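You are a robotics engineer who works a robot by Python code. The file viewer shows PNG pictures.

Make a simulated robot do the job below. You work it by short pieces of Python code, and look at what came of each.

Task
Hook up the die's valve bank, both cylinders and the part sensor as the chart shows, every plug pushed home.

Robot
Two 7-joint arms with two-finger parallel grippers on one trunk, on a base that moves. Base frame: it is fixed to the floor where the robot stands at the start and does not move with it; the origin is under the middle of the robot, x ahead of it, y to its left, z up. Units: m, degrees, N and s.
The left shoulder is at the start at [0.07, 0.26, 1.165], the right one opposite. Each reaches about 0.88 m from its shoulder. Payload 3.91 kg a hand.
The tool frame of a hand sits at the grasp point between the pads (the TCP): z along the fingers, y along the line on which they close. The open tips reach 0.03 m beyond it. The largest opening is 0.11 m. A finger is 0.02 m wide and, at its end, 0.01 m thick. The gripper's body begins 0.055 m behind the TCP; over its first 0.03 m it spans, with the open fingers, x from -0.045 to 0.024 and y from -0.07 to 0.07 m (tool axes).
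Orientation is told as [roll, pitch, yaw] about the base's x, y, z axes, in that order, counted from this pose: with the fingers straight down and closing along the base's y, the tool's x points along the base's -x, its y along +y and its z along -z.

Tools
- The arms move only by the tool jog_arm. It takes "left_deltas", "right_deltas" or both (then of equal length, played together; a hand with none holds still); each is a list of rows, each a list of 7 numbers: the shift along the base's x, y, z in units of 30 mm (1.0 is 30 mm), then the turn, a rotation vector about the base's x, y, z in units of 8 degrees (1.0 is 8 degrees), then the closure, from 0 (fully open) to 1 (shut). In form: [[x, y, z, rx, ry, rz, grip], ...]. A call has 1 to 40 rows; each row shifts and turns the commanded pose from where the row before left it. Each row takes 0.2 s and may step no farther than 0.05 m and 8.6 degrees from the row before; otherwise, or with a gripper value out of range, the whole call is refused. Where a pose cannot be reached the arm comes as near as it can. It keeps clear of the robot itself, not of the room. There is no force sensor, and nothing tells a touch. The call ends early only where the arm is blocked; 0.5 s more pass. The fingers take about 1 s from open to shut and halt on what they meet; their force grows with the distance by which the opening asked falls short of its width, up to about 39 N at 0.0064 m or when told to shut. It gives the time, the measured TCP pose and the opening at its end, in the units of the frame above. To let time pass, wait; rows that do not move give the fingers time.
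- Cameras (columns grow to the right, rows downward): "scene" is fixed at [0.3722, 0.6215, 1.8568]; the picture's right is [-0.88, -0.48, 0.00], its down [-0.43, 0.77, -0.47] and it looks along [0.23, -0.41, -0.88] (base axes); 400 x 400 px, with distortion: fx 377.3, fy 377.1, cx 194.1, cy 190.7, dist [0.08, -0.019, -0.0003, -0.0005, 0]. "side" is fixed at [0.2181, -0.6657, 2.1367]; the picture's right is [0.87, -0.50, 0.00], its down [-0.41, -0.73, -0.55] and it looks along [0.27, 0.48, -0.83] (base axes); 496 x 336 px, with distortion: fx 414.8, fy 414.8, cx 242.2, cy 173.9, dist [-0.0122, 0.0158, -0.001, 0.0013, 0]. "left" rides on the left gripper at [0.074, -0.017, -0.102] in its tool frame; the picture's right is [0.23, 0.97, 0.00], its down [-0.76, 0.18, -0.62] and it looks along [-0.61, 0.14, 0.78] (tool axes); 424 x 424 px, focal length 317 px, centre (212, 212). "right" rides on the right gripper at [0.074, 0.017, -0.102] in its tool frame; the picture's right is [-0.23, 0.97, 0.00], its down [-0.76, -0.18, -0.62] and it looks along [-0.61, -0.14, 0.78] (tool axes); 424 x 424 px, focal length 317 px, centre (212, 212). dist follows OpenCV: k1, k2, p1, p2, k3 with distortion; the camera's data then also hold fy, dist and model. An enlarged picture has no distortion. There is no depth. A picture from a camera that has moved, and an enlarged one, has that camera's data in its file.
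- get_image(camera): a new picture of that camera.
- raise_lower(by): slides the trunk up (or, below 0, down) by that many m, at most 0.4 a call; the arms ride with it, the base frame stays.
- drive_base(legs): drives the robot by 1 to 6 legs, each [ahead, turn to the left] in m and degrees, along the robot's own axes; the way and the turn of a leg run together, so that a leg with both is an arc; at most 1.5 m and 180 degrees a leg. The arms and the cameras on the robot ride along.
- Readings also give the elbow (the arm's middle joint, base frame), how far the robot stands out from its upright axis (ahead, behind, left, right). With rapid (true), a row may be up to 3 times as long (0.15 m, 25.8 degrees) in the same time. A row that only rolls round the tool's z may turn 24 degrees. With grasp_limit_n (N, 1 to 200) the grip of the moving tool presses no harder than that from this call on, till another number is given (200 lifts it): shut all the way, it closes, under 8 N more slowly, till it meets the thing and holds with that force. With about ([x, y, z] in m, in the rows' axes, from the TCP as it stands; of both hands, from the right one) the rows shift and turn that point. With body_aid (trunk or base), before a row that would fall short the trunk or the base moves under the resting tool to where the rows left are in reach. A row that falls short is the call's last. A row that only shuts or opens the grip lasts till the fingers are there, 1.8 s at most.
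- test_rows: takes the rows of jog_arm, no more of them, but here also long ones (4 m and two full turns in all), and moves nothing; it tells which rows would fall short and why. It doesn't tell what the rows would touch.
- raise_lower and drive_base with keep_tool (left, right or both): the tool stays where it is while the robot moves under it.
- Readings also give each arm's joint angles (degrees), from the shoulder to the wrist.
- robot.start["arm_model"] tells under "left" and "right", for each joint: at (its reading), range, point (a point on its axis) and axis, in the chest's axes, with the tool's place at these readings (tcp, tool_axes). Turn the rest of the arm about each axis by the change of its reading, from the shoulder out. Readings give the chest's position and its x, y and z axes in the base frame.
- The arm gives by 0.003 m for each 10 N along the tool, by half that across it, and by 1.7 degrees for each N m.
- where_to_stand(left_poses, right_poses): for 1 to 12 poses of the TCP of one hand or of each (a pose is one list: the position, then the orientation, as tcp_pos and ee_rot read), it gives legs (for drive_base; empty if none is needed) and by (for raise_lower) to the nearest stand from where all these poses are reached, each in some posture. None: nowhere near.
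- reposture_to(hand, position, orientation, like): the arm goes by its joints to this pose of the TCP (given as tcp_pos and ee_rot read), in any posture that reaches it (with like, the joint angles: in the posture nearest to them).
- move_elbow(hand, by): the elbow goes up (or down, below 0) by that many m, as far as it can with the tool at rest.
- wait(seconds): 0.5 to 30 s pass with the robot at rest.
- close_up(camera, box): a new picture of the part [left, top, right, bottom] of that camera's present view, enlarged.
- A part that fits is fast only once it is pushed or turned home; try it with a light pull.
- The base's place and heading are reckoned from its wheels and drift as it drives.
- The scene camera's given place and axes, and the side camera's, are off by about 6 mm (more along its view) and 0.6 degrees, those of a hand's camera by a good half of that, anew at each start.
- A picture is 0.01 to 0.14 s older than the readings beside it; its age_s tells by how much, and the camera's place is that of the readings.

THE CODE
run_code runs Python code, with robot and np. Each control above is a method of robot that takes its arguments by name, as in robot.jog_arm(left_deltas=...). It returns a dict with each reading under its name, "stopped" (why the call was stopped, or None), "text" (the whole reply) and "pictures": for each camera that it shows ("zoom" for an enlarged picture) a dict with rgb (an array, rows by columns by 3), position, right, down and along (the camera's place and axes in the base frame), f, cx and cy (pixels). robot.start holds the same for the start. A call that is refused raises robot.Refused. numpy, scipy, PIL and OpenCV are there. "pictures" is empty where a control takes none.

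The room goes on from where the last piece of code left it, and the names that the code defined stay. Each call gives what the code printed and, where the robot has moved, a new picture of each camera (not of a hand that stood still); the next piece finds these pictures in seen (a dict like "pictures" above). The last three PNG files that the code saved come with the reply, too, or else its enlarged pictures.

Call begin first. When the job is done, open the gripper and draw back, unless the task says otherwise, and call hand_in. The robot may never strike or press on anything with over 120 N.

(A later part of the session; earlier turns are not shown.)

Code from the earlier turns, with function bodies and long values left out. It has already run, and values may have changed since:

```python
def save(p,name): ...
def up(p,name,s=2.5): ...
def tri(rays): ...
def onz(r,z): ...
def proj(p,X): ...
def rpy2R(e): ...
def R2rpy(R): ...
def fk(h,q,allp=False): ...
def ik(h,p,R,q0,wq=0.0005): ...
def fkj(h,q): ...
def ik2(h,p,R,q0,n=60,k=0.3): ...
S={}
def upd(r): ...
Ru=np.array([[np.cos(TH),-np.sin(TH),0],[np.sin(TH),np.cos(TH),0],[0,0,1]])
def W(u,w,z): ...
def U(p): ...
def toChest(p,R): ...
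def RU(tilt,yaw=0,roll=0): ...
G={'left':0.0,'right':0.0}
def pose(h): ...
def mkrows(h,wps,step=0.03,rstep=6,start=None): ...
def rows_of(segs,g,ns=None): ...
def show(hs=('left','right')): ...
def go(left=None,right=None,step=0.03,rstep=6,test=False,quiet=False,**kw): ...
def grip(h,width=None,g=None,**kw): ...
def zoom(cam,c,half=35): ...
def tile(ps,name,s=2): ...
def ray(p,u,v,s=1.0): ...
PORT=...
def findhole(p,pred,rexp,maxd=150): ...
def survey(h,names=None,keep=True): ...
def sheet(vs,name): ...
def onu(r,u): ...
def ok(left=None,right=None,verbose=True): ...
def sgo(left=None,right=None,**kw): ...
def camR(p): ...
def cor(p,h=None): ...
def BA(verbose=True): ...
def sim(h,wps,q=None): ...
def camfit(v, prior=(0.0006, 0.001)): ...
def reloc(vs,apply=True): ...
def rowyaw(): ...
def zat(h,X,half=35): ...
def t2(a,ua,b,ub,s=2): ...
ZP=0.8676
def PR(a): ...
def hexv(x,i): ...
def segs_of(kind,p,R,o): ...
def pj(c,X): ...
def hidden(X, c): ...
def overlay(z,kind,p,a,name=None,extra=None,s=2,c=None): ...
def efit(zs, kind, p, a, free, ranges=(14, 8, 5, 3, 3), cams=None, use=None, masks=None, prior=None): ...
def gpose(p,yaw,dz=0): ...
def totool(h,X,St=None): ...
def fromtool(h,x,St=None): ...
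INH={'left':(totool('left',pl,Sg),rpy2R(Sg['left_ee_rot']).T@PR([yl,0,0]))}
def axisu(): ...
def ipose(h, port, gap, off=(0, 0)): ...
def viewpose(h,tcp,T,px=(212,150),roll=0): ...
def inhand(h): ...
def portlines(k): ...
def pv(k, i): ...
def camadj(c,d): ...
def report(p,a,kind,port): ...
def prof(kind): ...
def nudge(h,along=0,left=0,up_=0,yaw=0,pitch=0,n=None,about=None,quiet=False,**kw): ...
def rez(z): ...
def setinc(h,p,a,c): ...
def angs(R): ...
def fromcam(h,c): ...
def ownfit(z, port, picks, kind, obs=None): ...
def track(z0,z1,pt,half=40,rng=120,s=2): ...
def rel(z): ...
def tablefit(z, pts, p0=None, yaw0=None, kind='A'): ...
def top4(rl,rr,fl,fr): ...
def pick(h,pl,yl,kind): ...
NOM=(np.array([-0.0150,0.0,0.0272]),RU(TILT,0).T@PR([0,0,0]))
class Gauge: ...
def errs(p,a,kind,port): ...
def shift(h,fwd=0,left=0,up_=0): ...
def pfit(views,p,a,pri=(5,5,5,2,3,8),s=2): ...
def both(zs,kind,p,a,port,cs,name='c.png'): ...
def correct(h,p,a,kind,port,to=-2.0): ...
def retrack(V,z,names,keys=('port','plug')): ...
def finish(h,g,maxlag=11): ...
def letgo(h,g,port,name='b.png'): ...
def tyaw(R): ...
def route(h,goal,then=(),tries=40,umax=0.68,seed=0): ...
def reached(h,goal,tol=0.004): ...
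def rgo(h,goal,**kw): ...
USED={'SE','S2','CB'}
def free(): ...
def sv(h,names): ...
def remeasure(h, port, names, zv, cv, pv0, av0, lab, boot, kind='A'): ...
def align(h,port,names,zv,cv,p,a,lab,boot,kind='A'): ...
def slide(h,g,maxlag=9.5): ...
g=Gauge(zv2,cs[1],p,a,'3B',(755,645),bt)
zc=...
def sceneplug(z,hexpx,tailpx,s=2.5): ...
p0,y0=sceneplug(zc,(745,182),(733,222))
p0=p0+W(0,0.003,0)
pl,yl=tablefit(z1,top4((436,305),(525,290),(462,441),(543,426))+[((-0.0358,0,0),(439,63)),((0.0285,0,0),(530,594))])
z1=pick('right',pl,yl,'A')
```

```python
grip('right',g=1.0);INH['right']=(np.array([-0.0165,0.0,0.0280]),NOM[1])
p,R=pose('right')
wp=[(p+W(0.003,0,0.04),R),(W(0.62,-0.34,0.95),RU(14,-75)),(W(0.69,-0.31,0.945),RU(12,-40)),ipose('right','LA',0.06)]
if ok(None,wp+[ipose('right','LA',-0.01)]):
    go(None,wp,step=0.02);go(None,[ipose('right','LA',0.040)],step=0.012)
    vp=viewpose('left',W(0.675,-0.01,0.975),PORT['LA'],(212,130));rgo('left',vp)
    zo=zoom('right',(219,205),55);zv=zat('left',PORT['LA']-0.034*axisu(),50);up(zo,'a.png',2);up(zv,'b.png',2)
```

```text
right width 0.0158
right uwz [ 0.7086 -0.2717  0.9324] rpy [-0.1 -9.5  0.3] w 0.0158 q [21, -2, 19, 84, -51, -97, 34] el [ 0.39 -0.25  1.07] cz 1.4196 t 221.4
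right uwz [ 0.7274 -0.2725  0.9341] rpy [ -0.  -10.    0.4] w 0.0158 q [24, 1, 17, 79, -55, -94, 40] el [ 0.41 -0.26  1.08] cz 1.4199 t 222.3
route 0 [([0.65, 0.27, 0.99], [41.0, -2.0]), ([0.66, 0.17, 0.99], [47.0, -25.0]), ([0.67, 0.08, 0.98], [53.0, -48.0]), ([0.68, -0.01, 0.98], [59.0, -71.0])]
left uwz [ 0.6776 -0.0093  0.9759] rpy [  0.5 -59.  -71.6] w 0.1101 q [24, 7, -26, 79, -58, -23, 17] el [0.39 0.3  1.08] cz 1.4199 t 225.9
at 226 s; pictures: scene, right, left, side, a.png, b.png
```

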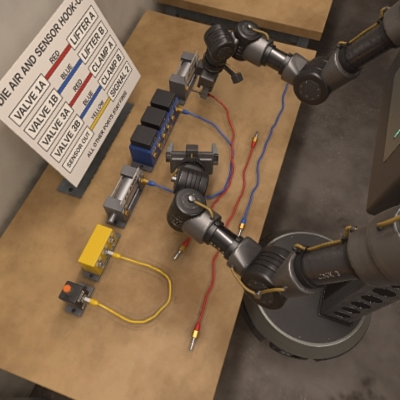

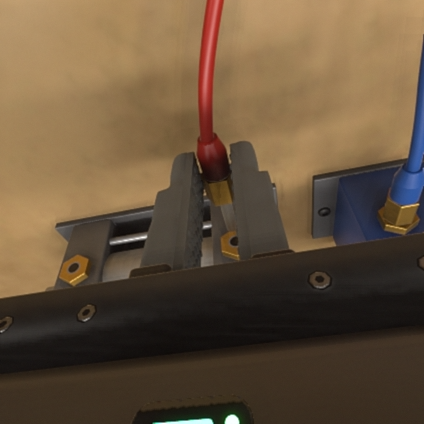

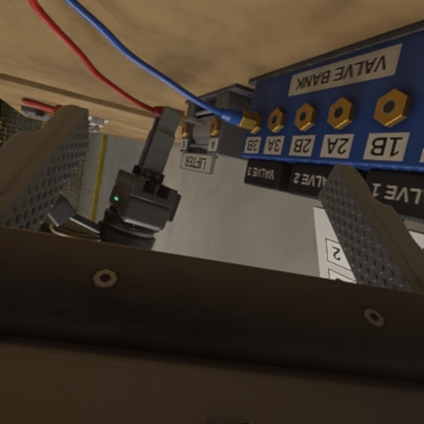

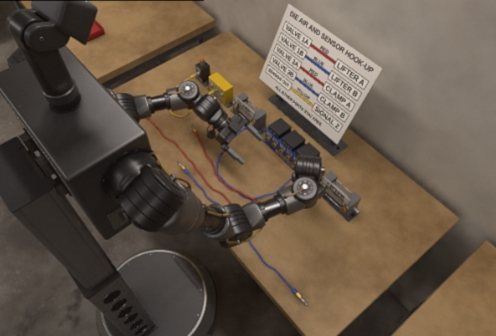

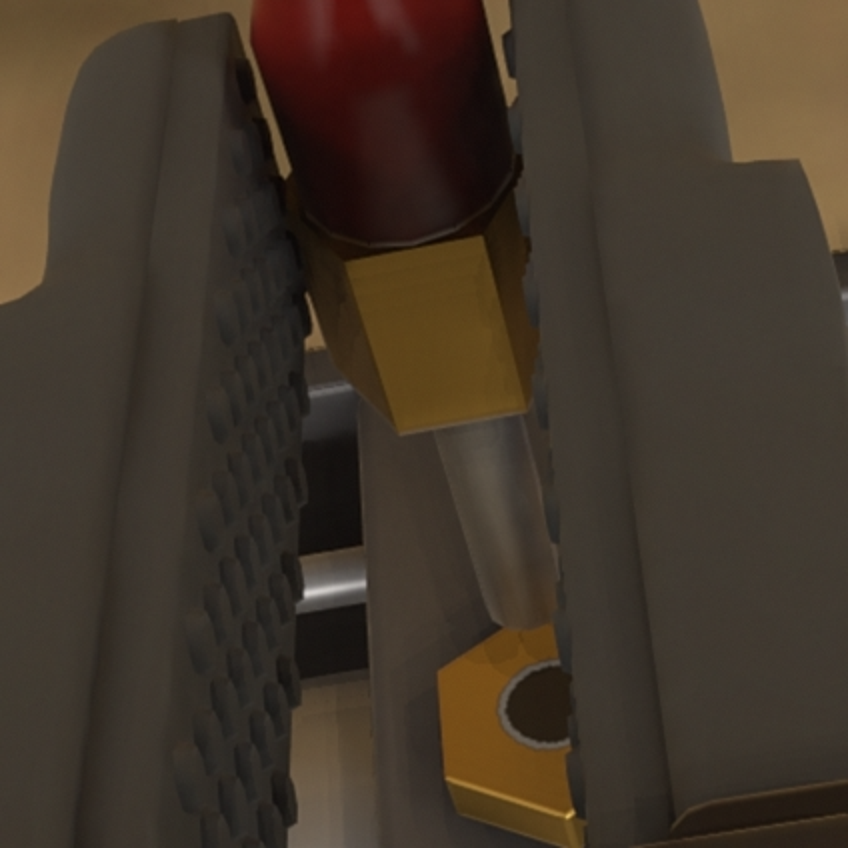

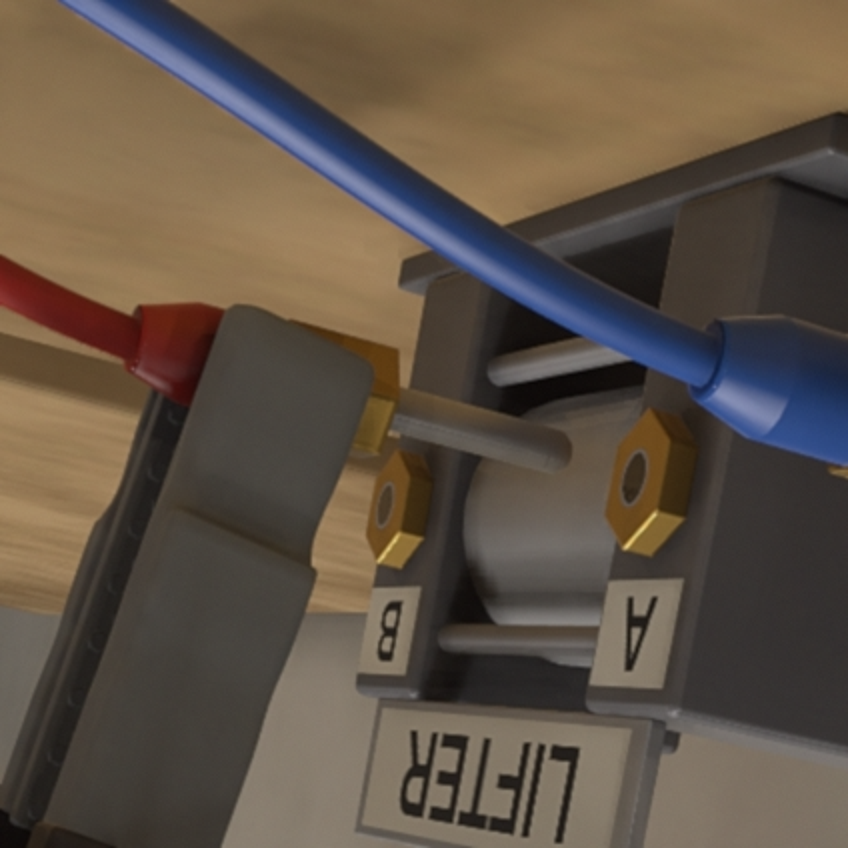

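```python
oo=sv('right',['LB']);ov=sv('left',['3A','2B','2A','1B']);print(list(oo),list(ov))
Vo={'z':zo,'obs':oo,'plug':top4((345,262),(485,236),(398,436),(528,411)),'edge':[(438,442),(486,603),(526,425)],'port':[(pv('LA',4),(438,671)),(pv('LA',5),(446,777)),(pv('LA',0),(567,816))]}
Vv={'z':zv,'obs':ov,'plug':[((0.0295,0,0),(568,451)),((-0.0358,0,0),(131,338)),(hexv(0,5),(399,348)),(hexv(0,0),(398,398)),(hexv(0,1),(379,453))],'port':[(pv('LA','c'),(635,477)),(pv('LA',3),(652,407)),(pv('LA',0),(621,548)),(pv('LA',1),(656,513)),(pv('LB','c'),(386,505))]}
p,a,cs=pfit([Vo,Vv],*inhand('right'));report(p,a,'A','LA');setinc('right',p,a,cs[0]);both((zo,zv),'A',p,a,'LA',cs)
lab=(770,180)
p,a,zo,zv2,bt=align('right','LA',['LB','LA'],zv,cs[1],p,a,lab,(182,350))
```

```text
['LB'] ['3A', '2B', '2A', '1B']
plug [ 748.45 -272.69  908.43    0.34   -0.62   -0.25] sd [0.2  0.15 0.19 0.31 0.39 0.97]
cam [ 1.12  1.34  0.03  0.07 -0.04  0.03 -0.03  0.44  0.05 -0.07  0.02  0.02]
res [ 0.2  0.4  0.   0.9 -0.1  0.6  1.1 -0.3 -1.5 -0.1  1.6 -0.9 -0.8  0.1  0.3  0.4  1.2  0.4 -0.6 -0.3  0.3 -1.4 -0.3  0.6  0.4 -0.4 -0.9  0.7 -0.4 -0.4  0.4
  0.7  0.8 -0.5  0.7  0.5  0.4  0.6 -0.1 -0.4 -0.5 -0.4  0.   0.   0.   0.6 -0.2]
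face along -40.83 left 0.01 up -0.71
tip along -11.33 left 0.02 up -1.03
yaw err 0.03 pitch -0.62 roll -0.2
right uwz [ 0.7358 -0.2741  0.9346] rpy [  0.1 -10.6   0.4] w 0.0158 q [25, 2, 16, 77, -54, -93, 40] el [ 0.41 -0.27  1.09] cz 1.4199 t 226.9
remeasure ['LB'] q 0.99 0.99 cost 0.6 [-2.74  0.28 -0.56] [-0.01 -0.09 -0.07]
remeasure ['LB'] q 0.99 0.99 cost 1.3 [-2.75  0.31  0.28] [-0.   -0.08 -0.07]
at 228 s; pictures: scene, right, side, c.png, a.png
```

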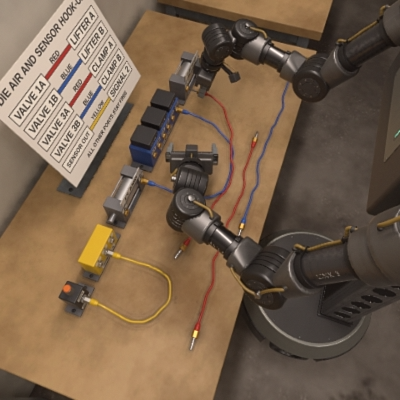

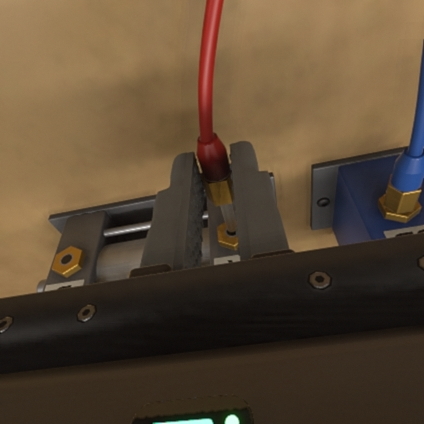

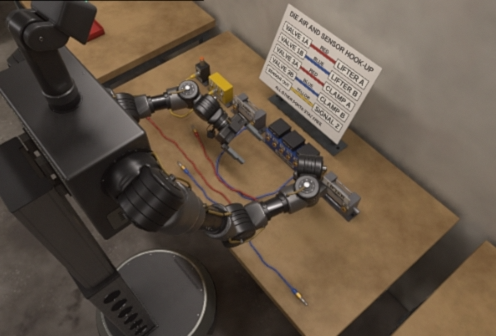

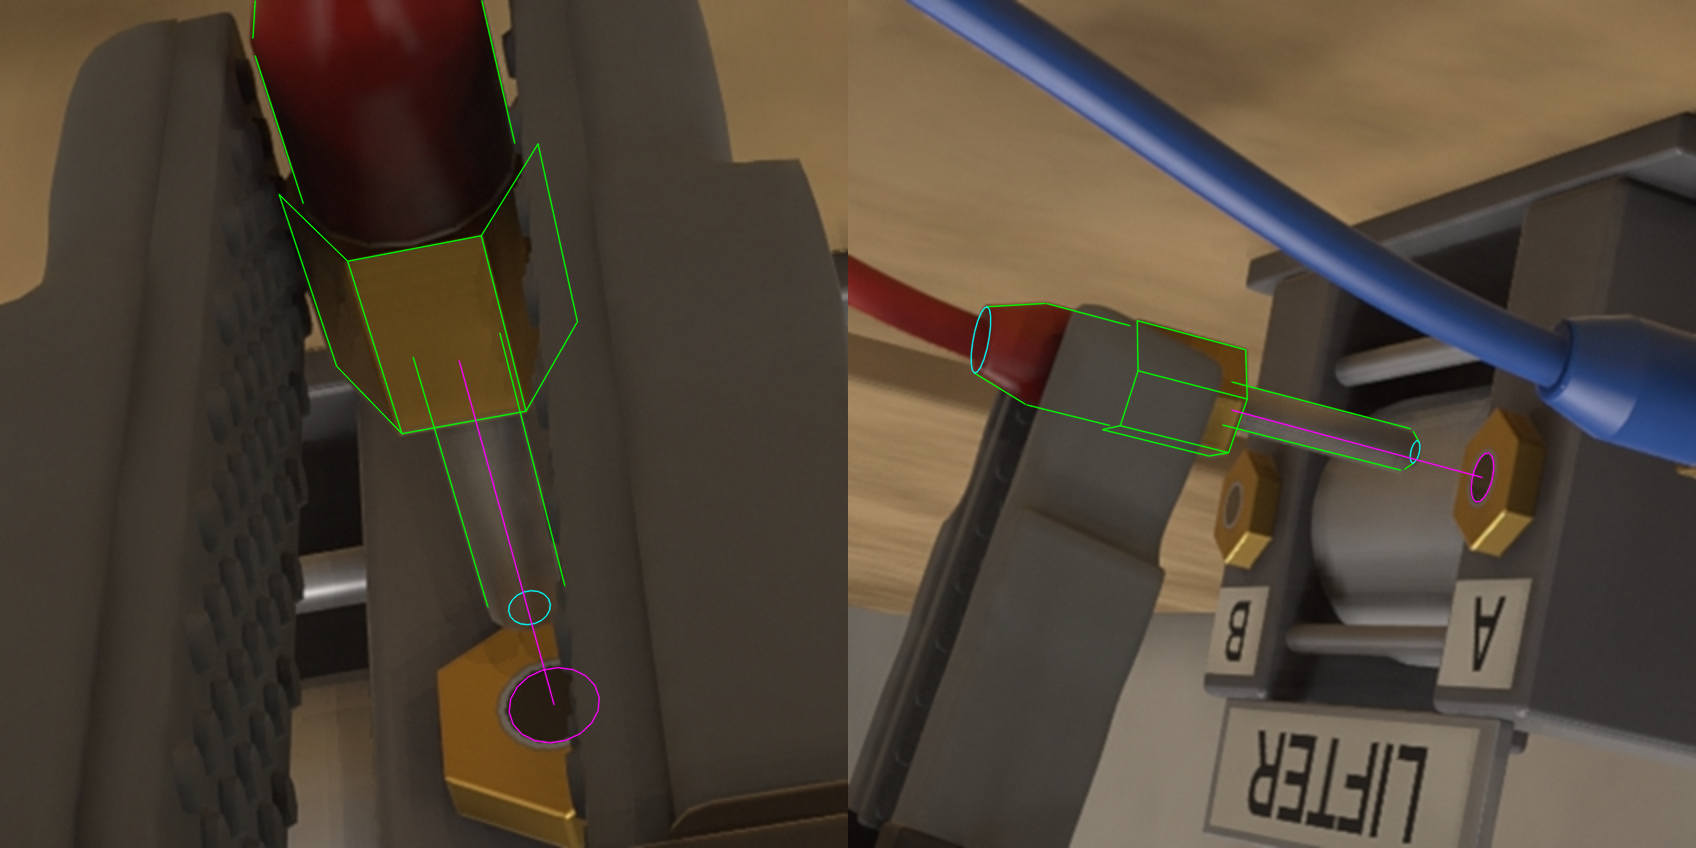

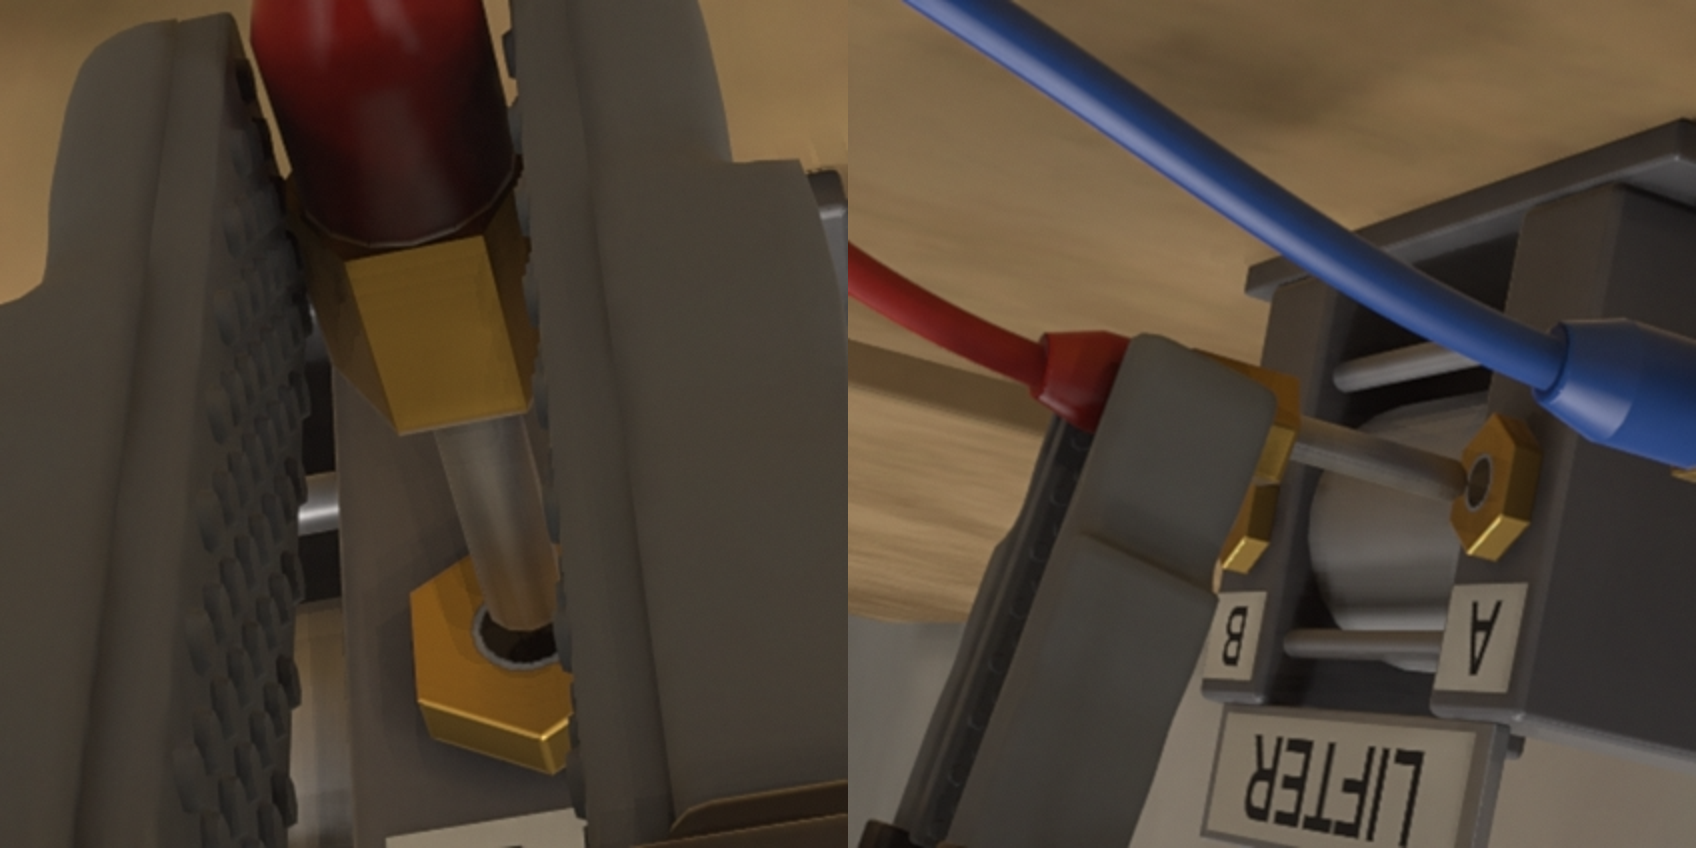

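```python
g=Gauge(zv2,cs[1],p,a,'LA',lab,bt);slide('right',g)
tile([rez(zo),g.z],'a.png')
if g.gap<0.9 and letgo('right',g,'LA'):
    USED.add('LA')
```

```text
cmd 5.0 gap 27.49 lag 0.2 dz -0.46 flex -0.2 q 0.99 0.99
cmd 10.0 gap 22.38 lag 0.1 dz -0.70 flex -1.8 q 0.99 0.98
cmd 15.0 gap 17.95 lag 0.7 dz -0.30 flex 1.7 q 0.99 0.97
cmd 20.0 gap 12.93 lag 0.7 dz -0.33 flex 0.0 q 0.99 0.95
cmd 25.0 gap 10.74 lag 3.5 dz -0.10 flex 7.4 q 0.99 0.94
cmd 30.0 gap 5.49 lag 3.2 dz -0.05 flex 3.7 q 0.98 0.92
cmd 32.5 gap 3.69 lag 3.9 dz -0.04 flex 5.6 q 0.98 0.91
cmd 35.0 gap 1.10 lag 3.8 dz -0.09 flex 8.2 q 0.98 0.91
cmd 37.5 gap -0.29 lag 5.0 dz 0.10 flex 11.2 q 0.98 0.90
cmd 40.0 gap -0.41 lag 7.3 dz 0.18 flex 14.5 q 0.98 0.89
cmd 42.5 gap -0.35 lag 9.9 dz 0.12 flex 21.8 q 0.98 0.91
cmd 30.1 gap -0.04 lag -2.2 dz -0.62 flex -9.0 q 0.98 0.93
cmd 35.1 gap -0.25 lag 2.6 dz -0.45 flex 7.0 q 0.98 0.93
cmd 32.5 gap -0.09 lag 0.2 dz -0.49 flex -1.3 q 0.98 0.92
right width 0.0274
right uwz [ 0.7483 -0.2734  0.9768] rpy [  0.1 -20.1   0.2] w 0.0274 q [23, 1, 16, 87, -54, -91, 40] el [ 0.41 -0.27  1.08] cz 1.4191 t 239.8
cmd 32.5 gap -35.61 lag -35.4 dz 39.99 flex 1.9 q 0.99 0.63
at 240 s; pictures: scene, right, side, a.png, b.png
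```

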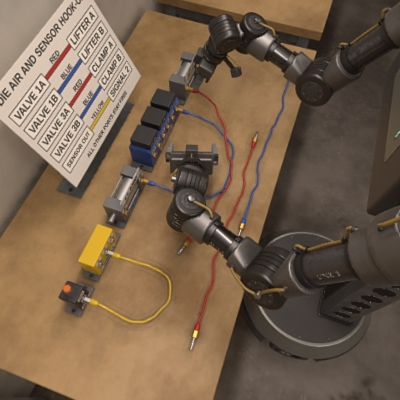

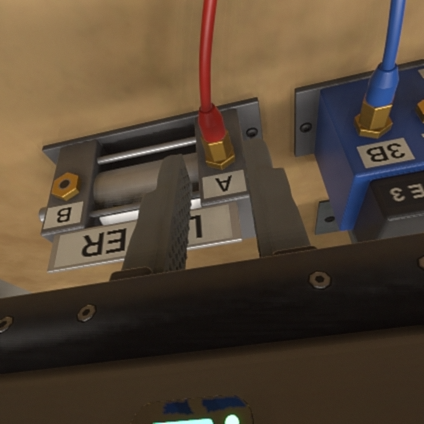

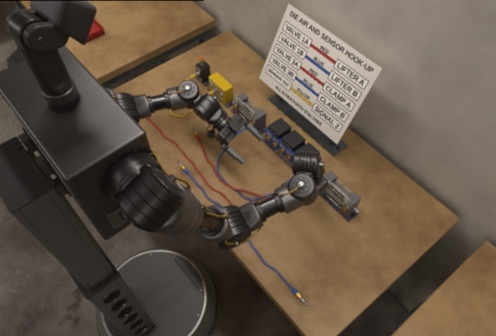

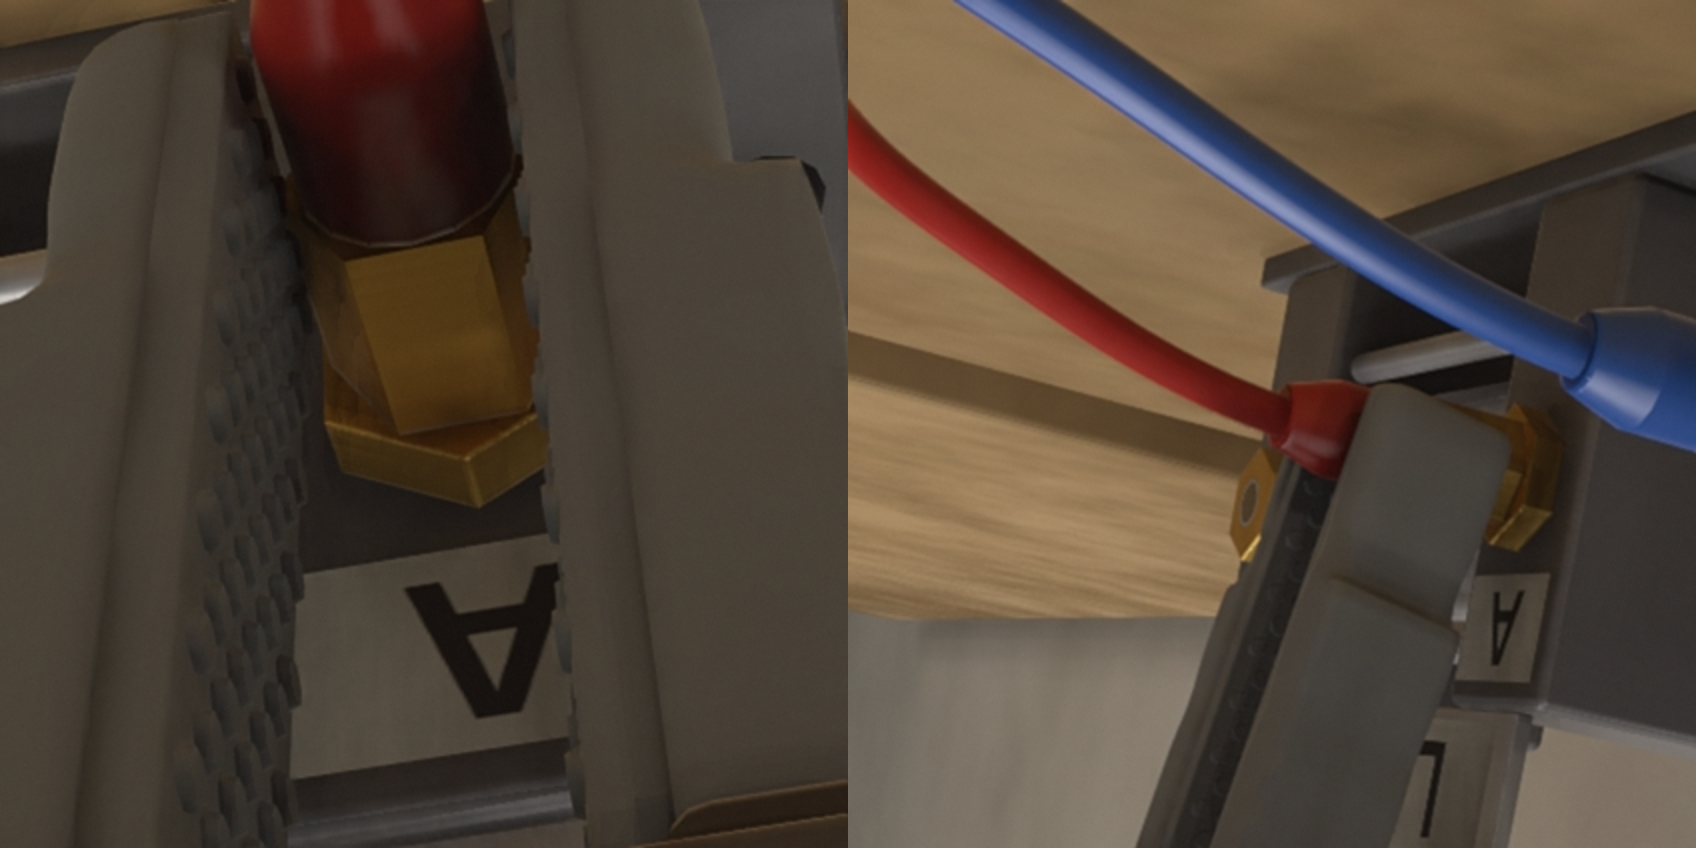

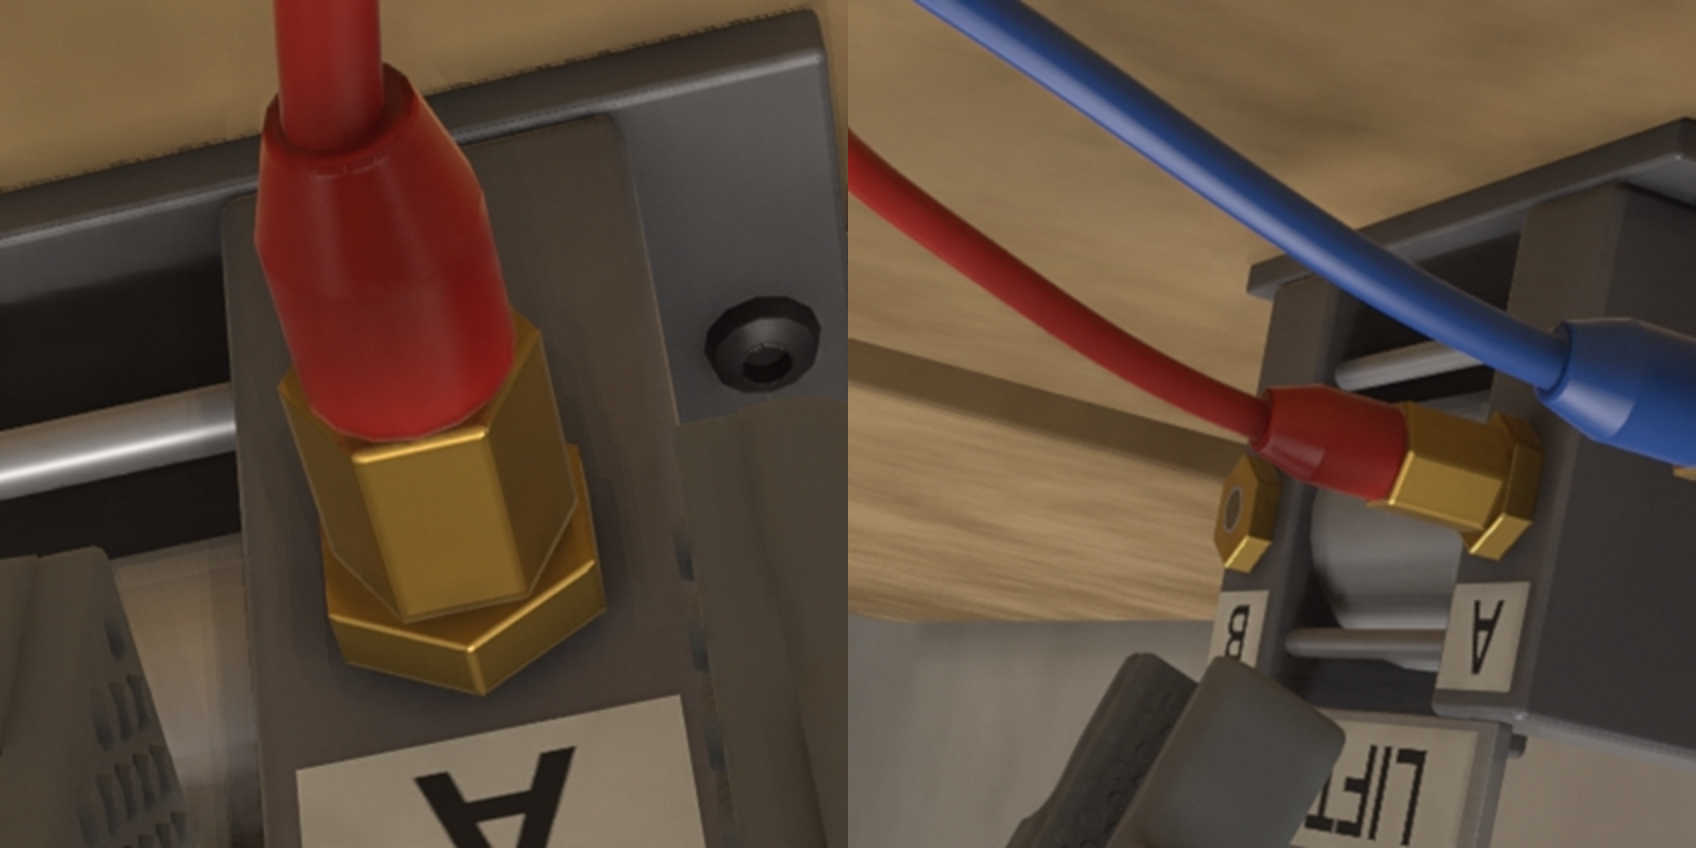

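```python
rgo('right',(W(0.65,-0.30,1.0),RU(45,10)))
rgo('left',(W(0.58,0.42,1.0),RU(40,20)))
zc=robot.close_up(camera='scene',box=[120,110,290,280])['pictures']['zoom'];up(zc,'c.png',2.5)
r=upd(robot.drive_base(legs=[[0,-13]]));show();print(S['robot x, y, heading'])
vs=[survey('left',free(),keep=False),survey('right',free(),keep=False)];print([list(v['obs']) for v in vs]);reloc(vs);print(rowyaw())
```

```text
route 0 [([0.68, -0.28, 0.98], [26.0, 3.0]), ([0.68, -0.29, 0.99], [33.0, 5.0]), ([0.67, -0.29, 0.99], [39.0, 8.0]), ([0.65, -0.3, 1.0], [45.0, 10.0])]
right uwz [ 0.6493 -0.2983  0.9975] rpy [  0.2 -44.7   9.9] w 0.0274 q [4, -5, 35, 115, -71, -64, 32] el [ 0.27 -0.25  1.04] cz 1.4205 t 242.2
route 0 [([0.65, 0.1, 0.98], [54.0, -48.0]), ([0.63, 0.21, 0.99], [49.0, -26.0]), ([0.6, 0.31, 0.99], [45.0, -3.0]), ([0.58, 0.42, 1.0], [40.0, 20.0])]
left uwz [0.5778 0.4193 1.0001] rpy [ -0.3 -40.2  20. ] w 0.1101 q [-9, 21, 14, 122, -44, -71, 62] el [0.18 0.41 1.07] cz 1.4207 t 246.6
left uwz [0.6609 0.3133 1.0022] rpy [ -0.2 -40.3   7.1] w 0.1101 q [-9, 21, 14, 122, -44, -71, 63] el [0.27 0.39 1.07] cz 1.4207 t 248.2
right uwz [ 0.5715 -0.4033  0.999 ] rpy [  0.3 -44.7  -3. ] w 0.0274 q [4, -4, 35, 115, -72, -65, 32] el [ 0.22 -0.27  1.04] cz 1.4207 t 248.2
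[0.1469, 0.0213, -1.5]
[['CA', 'S3', 'S1'], []]
reloc mm [-0.2865  0.7269] deg 0.030001610483533638 cost 2.0016731431480492
0.3382603409039794
at 248 s; pictures: scene, right, left, side, c.png
```

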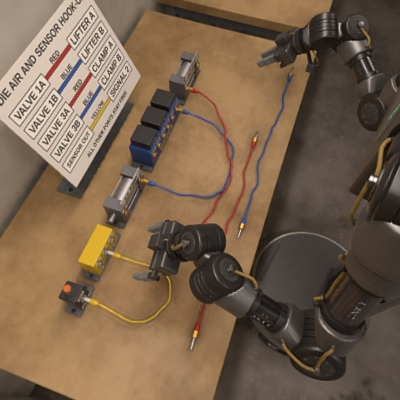

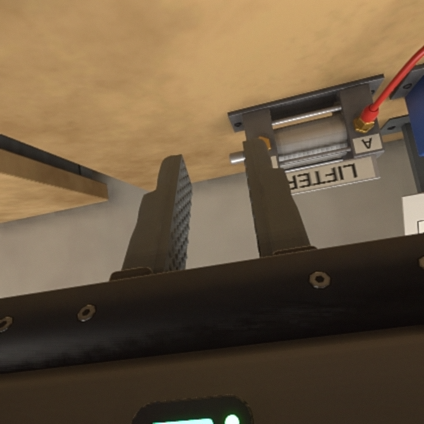

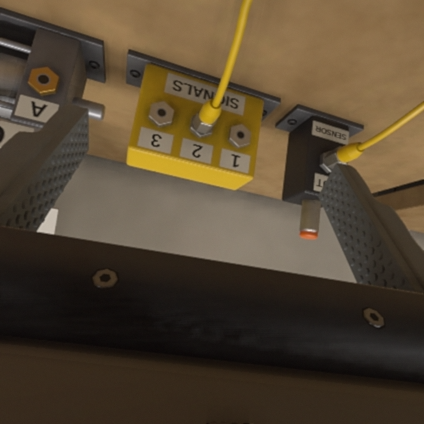

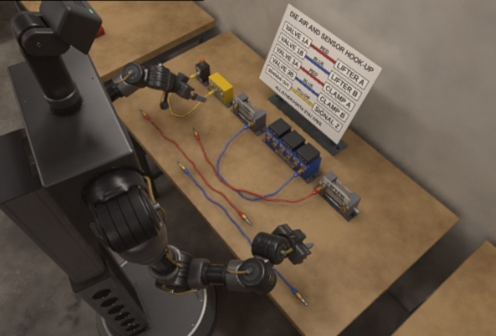

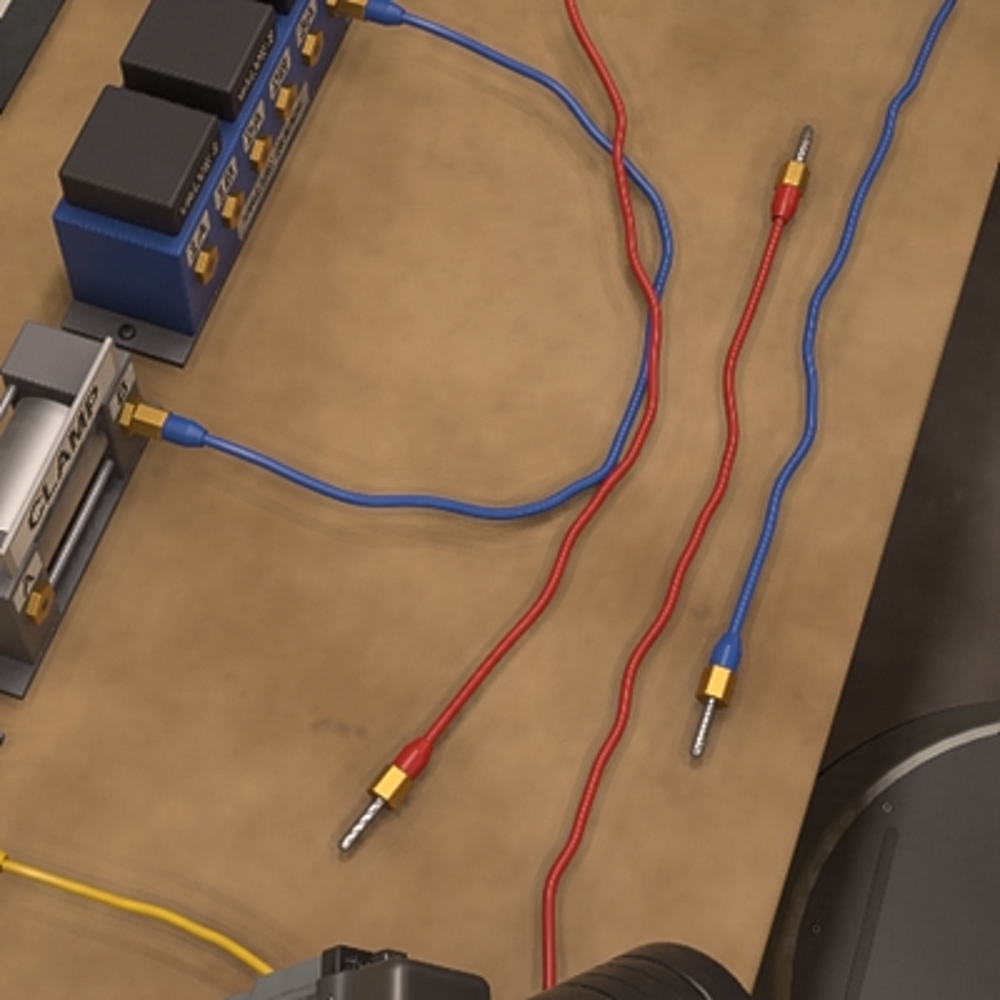

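```python
p0,y0=sceneplug(zc,(392,785),(428,742));p0=p0+W(0,0.003,0)
G['left']=1-0.032/0.11
if rgo('left',gpose(p0,y0,0.035),then=[gpose(p0,y0,0)]):
    z1=zat('left',p0,75);up(z1,'a.png',2)
```

```text
[0.6114 0.2247 0.8676] 71.61355558309215
route 0 [([0.65, 0.29, 0.98], [33.0, 23.0]), ([0.63, 0.26, 0.96], [25.0, 39.0]), ([0.62, 0.24, 0.95], [18.0, 55.0]), ([0.61, 0.21, 0.93], [10.0, 72.0])]
left uwz [0.606  0.2105 0.926 ] rpy [ 0.  -9.6 71.6] w 0.0321 q [0, 5, -1, 109, -15, -109, 98] el [0.31 0.27 1.04] cz 1.4207 t 251.1
at 251 s; pictures: scene, left, side, a.png
```

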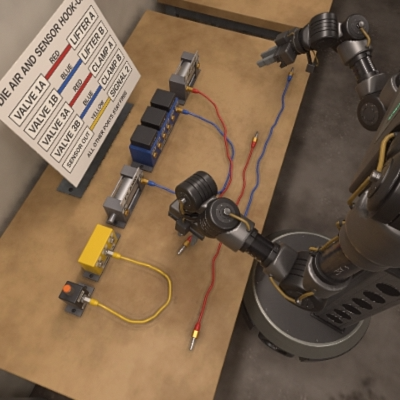

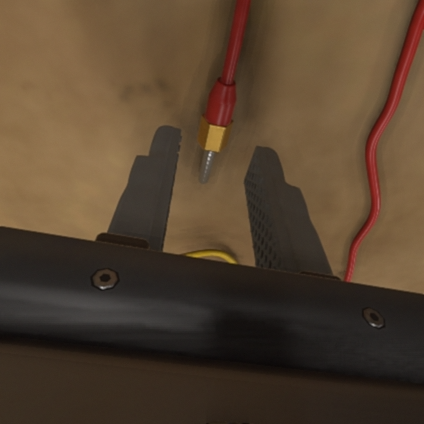

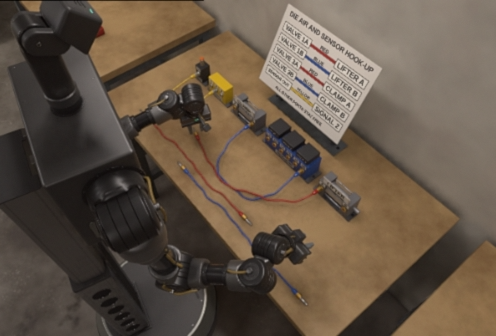

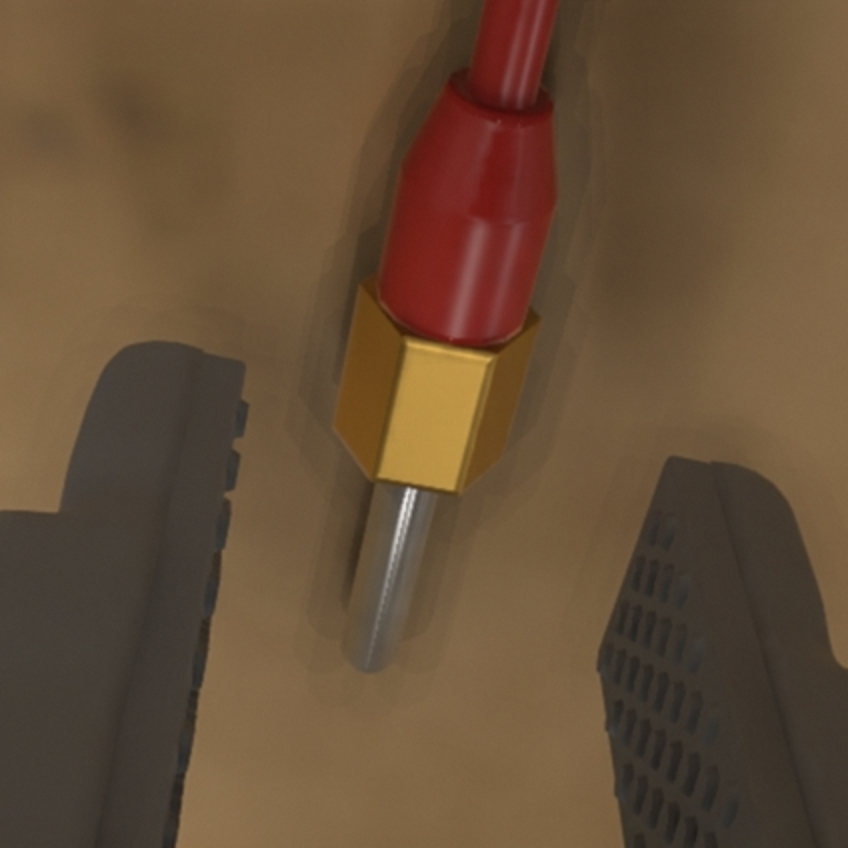

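```python
pl,yl=tablefit(z1,top4((403,336),(497,353),(374,479),(461,494))+[((-0.0358,0,0),(501,94)),((0.0285,0,0),(370,655))])
z1=pick('left',pl,yl,'A');INH['left']=(np.array([-0.0160,0.0,0.0280]),NOM[1])
p,R=pose('left')
wp=[(p+W(0.01,0,0.04),R),(W(0.65,0.16,0.965),RU(20,55)),(W(0.69,0.08,0.965),RU(20,30)),(W(0.705,0.02,0.955),RU(15,10)),ipose('left','1A',0.055)]
print(ok(wp+[ipose('left','1A',-0.01)]))
```

```text
plug [612.2 230.   73.6] res [ 2.  -0.3 -1.  -0.1  0.2  1.2 -1.9  1.4  0.  -1.3  0.6 -0.4]
left uwz [0.6081 0.2094 0.8941] rpy [  0.3 -10.1  73.4] w 0.0321 q [0, 7, -4, 103, -14, -103, 102] el [0.31 0.28 1.04] cz 1.4207 t 252.7
True
at 253 s; pictures: scene, left, side, a.png
```

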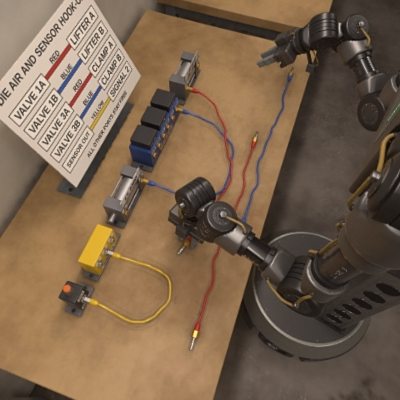

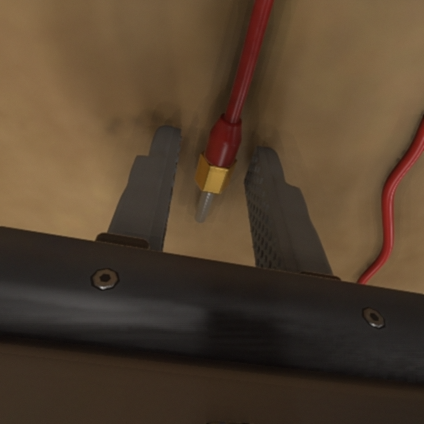

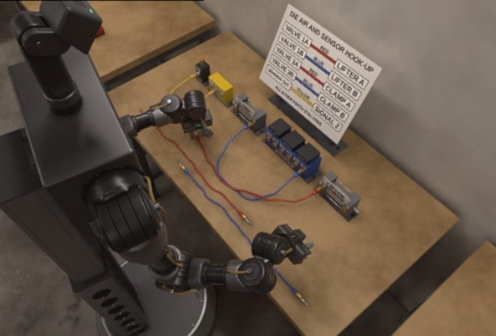

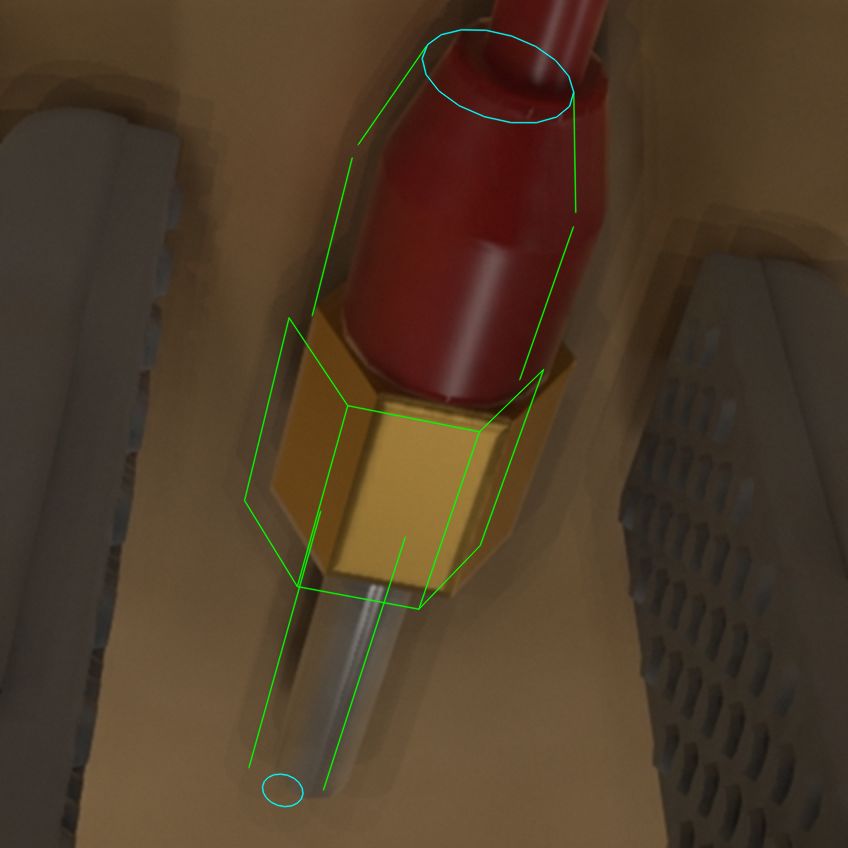

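```python
shift('left',up_=-0.8,fwd=-0.3)
grip('left',g=1.0)
go(wp,step=0.02);go([ipose('left','1A',0.040)],step=0.012)
G['right']=0
vp=viewpose('right',W(0.675,-0.25,0.98),PORT['1A'],(212,130));rgo('right',vp)
zo=zoom('left',(205,200),55);zv=zat('right',PORT['1A']-0.034*axisu(),50);up(zo,'a.png',2);up(zv,'b.png',2)
```

```text
left uwz [0.608  0.2101 0.8919] rpy [  0.2 -10.1  73.4] w 0.0321 q [0, 7, -4, 103, -14, -103, 102] el [0.31 0.28 1.04] cz 1.4207 t 253.3
left width 0.0154
left uwz [0.7116 0.0056 0.9355] rpy [-0.1 -9.5  0.7] w 0.0154 q [23, -5, -13, 80, -36, -96, 61] el [0.43 0.17 1.08] cz 1.4207 t 258.3
left uwz [0.7277 0.0061 0.9339] rpy [  0.2 -10.1   0.5] w 0.0154 q [26, -4, -14, 76, -36, -93, 61] el [0.45 0.17 1.09] cz 1.4207 t 259.4
route 0 [([0.6, -0.36, 0.99], [48.0, 15.0]), ([0.62, -0.33, 0.99], [51.0, 34.0]), ([0.65, -0.29, 0.98], [54.0, 52.0]), ([0.68, -0.25, 0.98], [58.0, 71.0])]
right uwz [ 0.6743 -0.2503  0.9796] rpy [  0.  -57.7  70.4] w 0.1099 q [36, 24, -28, 64, -72, 0, 11] el [ 0.37 -0.45  1.15] cz 1.421 t 263.5
at 264 s; pictures: scene, right, left, side, a.png, b.png
```

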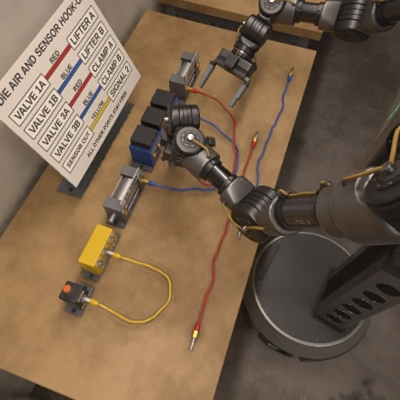

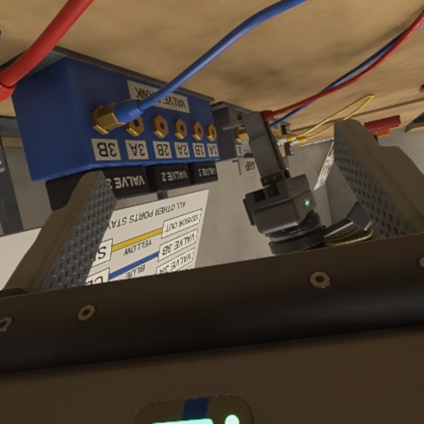

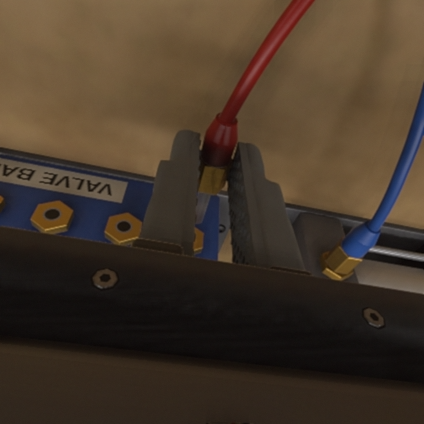

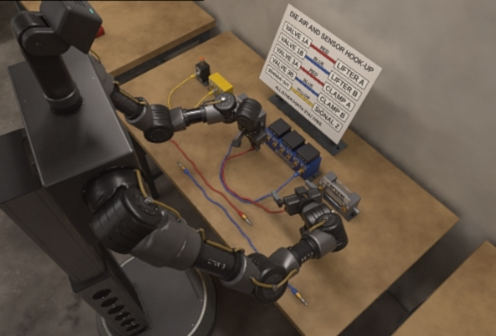

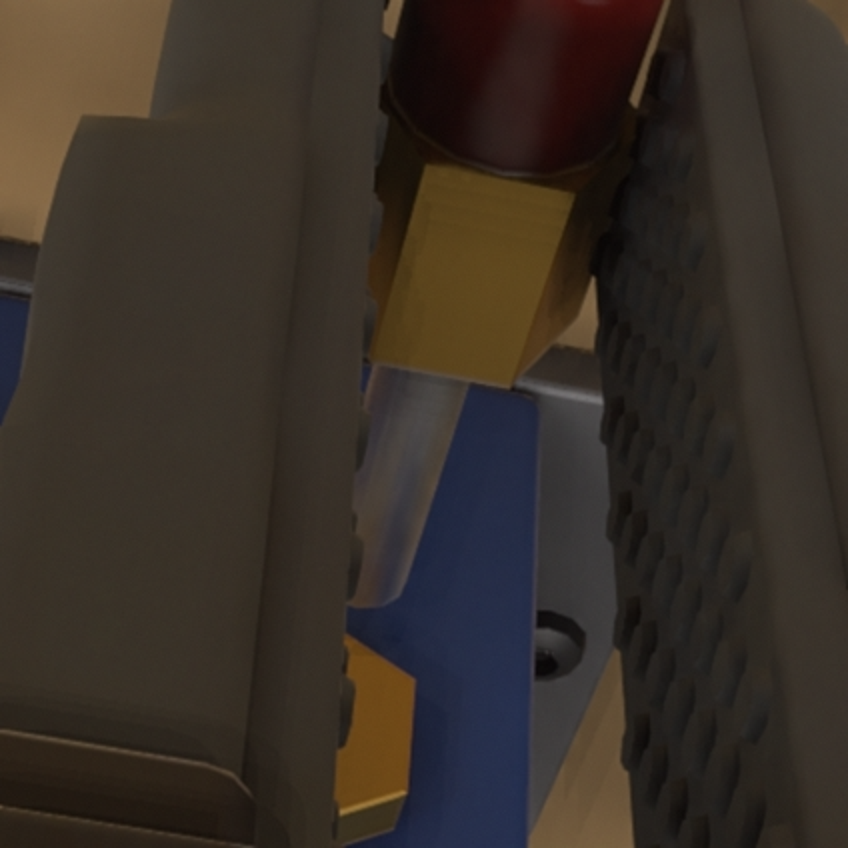

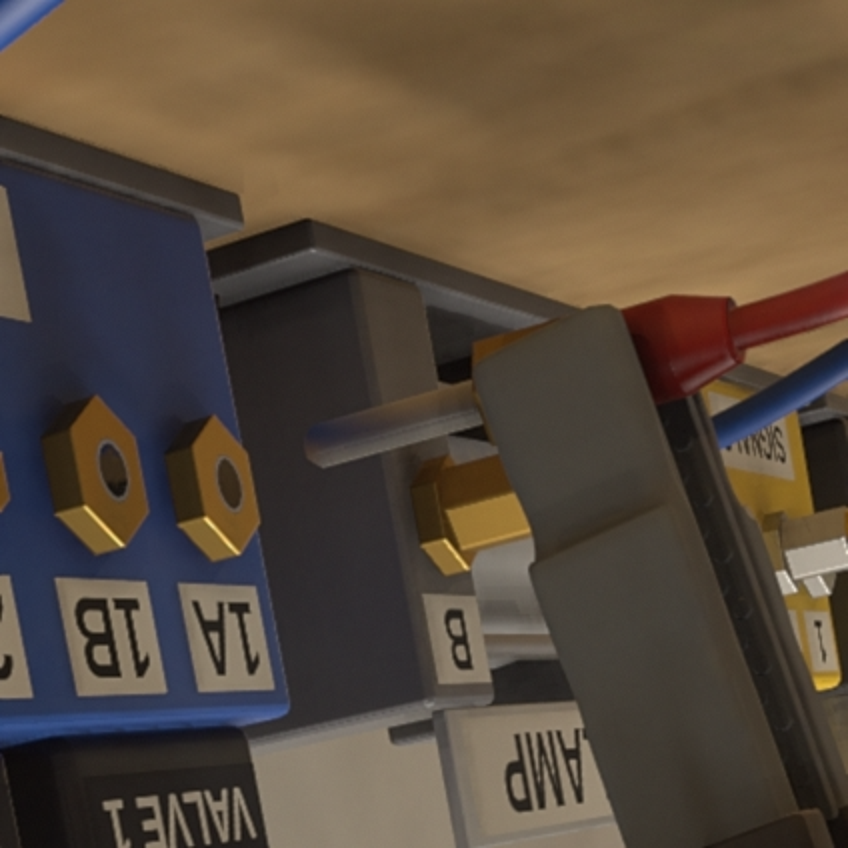

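```python
oo=sv('left',['1B','2A']);ov=sv('right',['2B','2A','1B','1A']);print(list(oo),list(ov))
Vo={'z':zo,'obs':oo,'plug':top4((426,164),(575,194),(371,361),(513,388)),'edge':[(467,392),(409,580)],'port':[(pv('1A',2),(416,680)),(pv('1A',1),(408,791))]}
Vv={'z':zv,'obs':ov,'plug':[((0.0295,0,0),(307,447)),((-0.0358,0,0),(734,330)),(hexv(0,4),(474,342))],'port':[(pv('1A','c'),(230,484)),(pv('1A',3),(215,415)),(pv('1A',0),(240,555)),(pv('1A',5),(206,516)),(pv('1B','c'),(113,470))]}
p,a,cs=pfit([Vo,Vv],*inhand('left'));report(p,a,'A','1A');setinc('left',p,a,cs[0]);both((zo,zv),'A',p,a,'1A',cs)
lab=(110,637)
p,a,zo,zv2,bt=align('left','1A',['1B','2A'],zv,cs[1],p,a,lab,(680,345))
```

```text
['2A', '1B'] ['2B', '2A', '1B', '1A']
plug [745.37   8.13 906.36   0.99  -0.28   0.72] sd [0.22 0.16 0.22 0.29 0.38 1.05]
cam [-2.09 -0.65  0.29  0.    0.01 -0.03  0.41  0.78 -0.3  -0.08 -0.   -0.1 ]
res [ 0.4 -0.   0.5  0.8  1.   0.  -1.1 -0.2  1.6  0.3 -2.2 -0.3 -0.5  0.3 -0.6 -0.3 -0.2 -0.5 -1.4 -0.2 -1.  -0.6 -0.5 -0.6 -0.3  0.2  0.8  0.4  0.6 -0.2  0.
  0.1 -0.4  0.4  1.2  0.5  0.8  0.2  0.6 -0.2 -1.1 -0.4]
face along -42.49 left 2.10 up -2.35
tip along -12.99 left 2.43 up -2.49
yaw err 0.65 pitch -0.28 roll 0.7
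left uwz [0.7366 0.0042 0.9355] rpy [  0.3 -10.5  -0.7] w 0.0154 q [27, -4, -15, 74, -36, -92, 61] el [0.46 0.17 1.1 ] cz 1.421 t 265.0
remeasure ['2A', '1B'] q 0.99 0.99 cost 5.3 [-2.42 -0.94  0.51] [-0.51  0.2   0.9 ]
remeasure ['2A', '1B'] q 0.99 0.99 cost 0.7 [-3.08  1.64 -0.44] [-0.42  0.18  0.83]
remeasure ['2A', '1B'] q 1.00 0.99 cost 2.3 [-2.32 -0.55 -0.02] [-0.46  0.25  0.96]
remeasure ['2A', '1B'] q 0.98 0.99 cost 2.4 [-2.45 -0.52 -0.02] [-0.46  0.26  0.96]
at 268 s; pictures: scene, left, side, c.png, a.png
```

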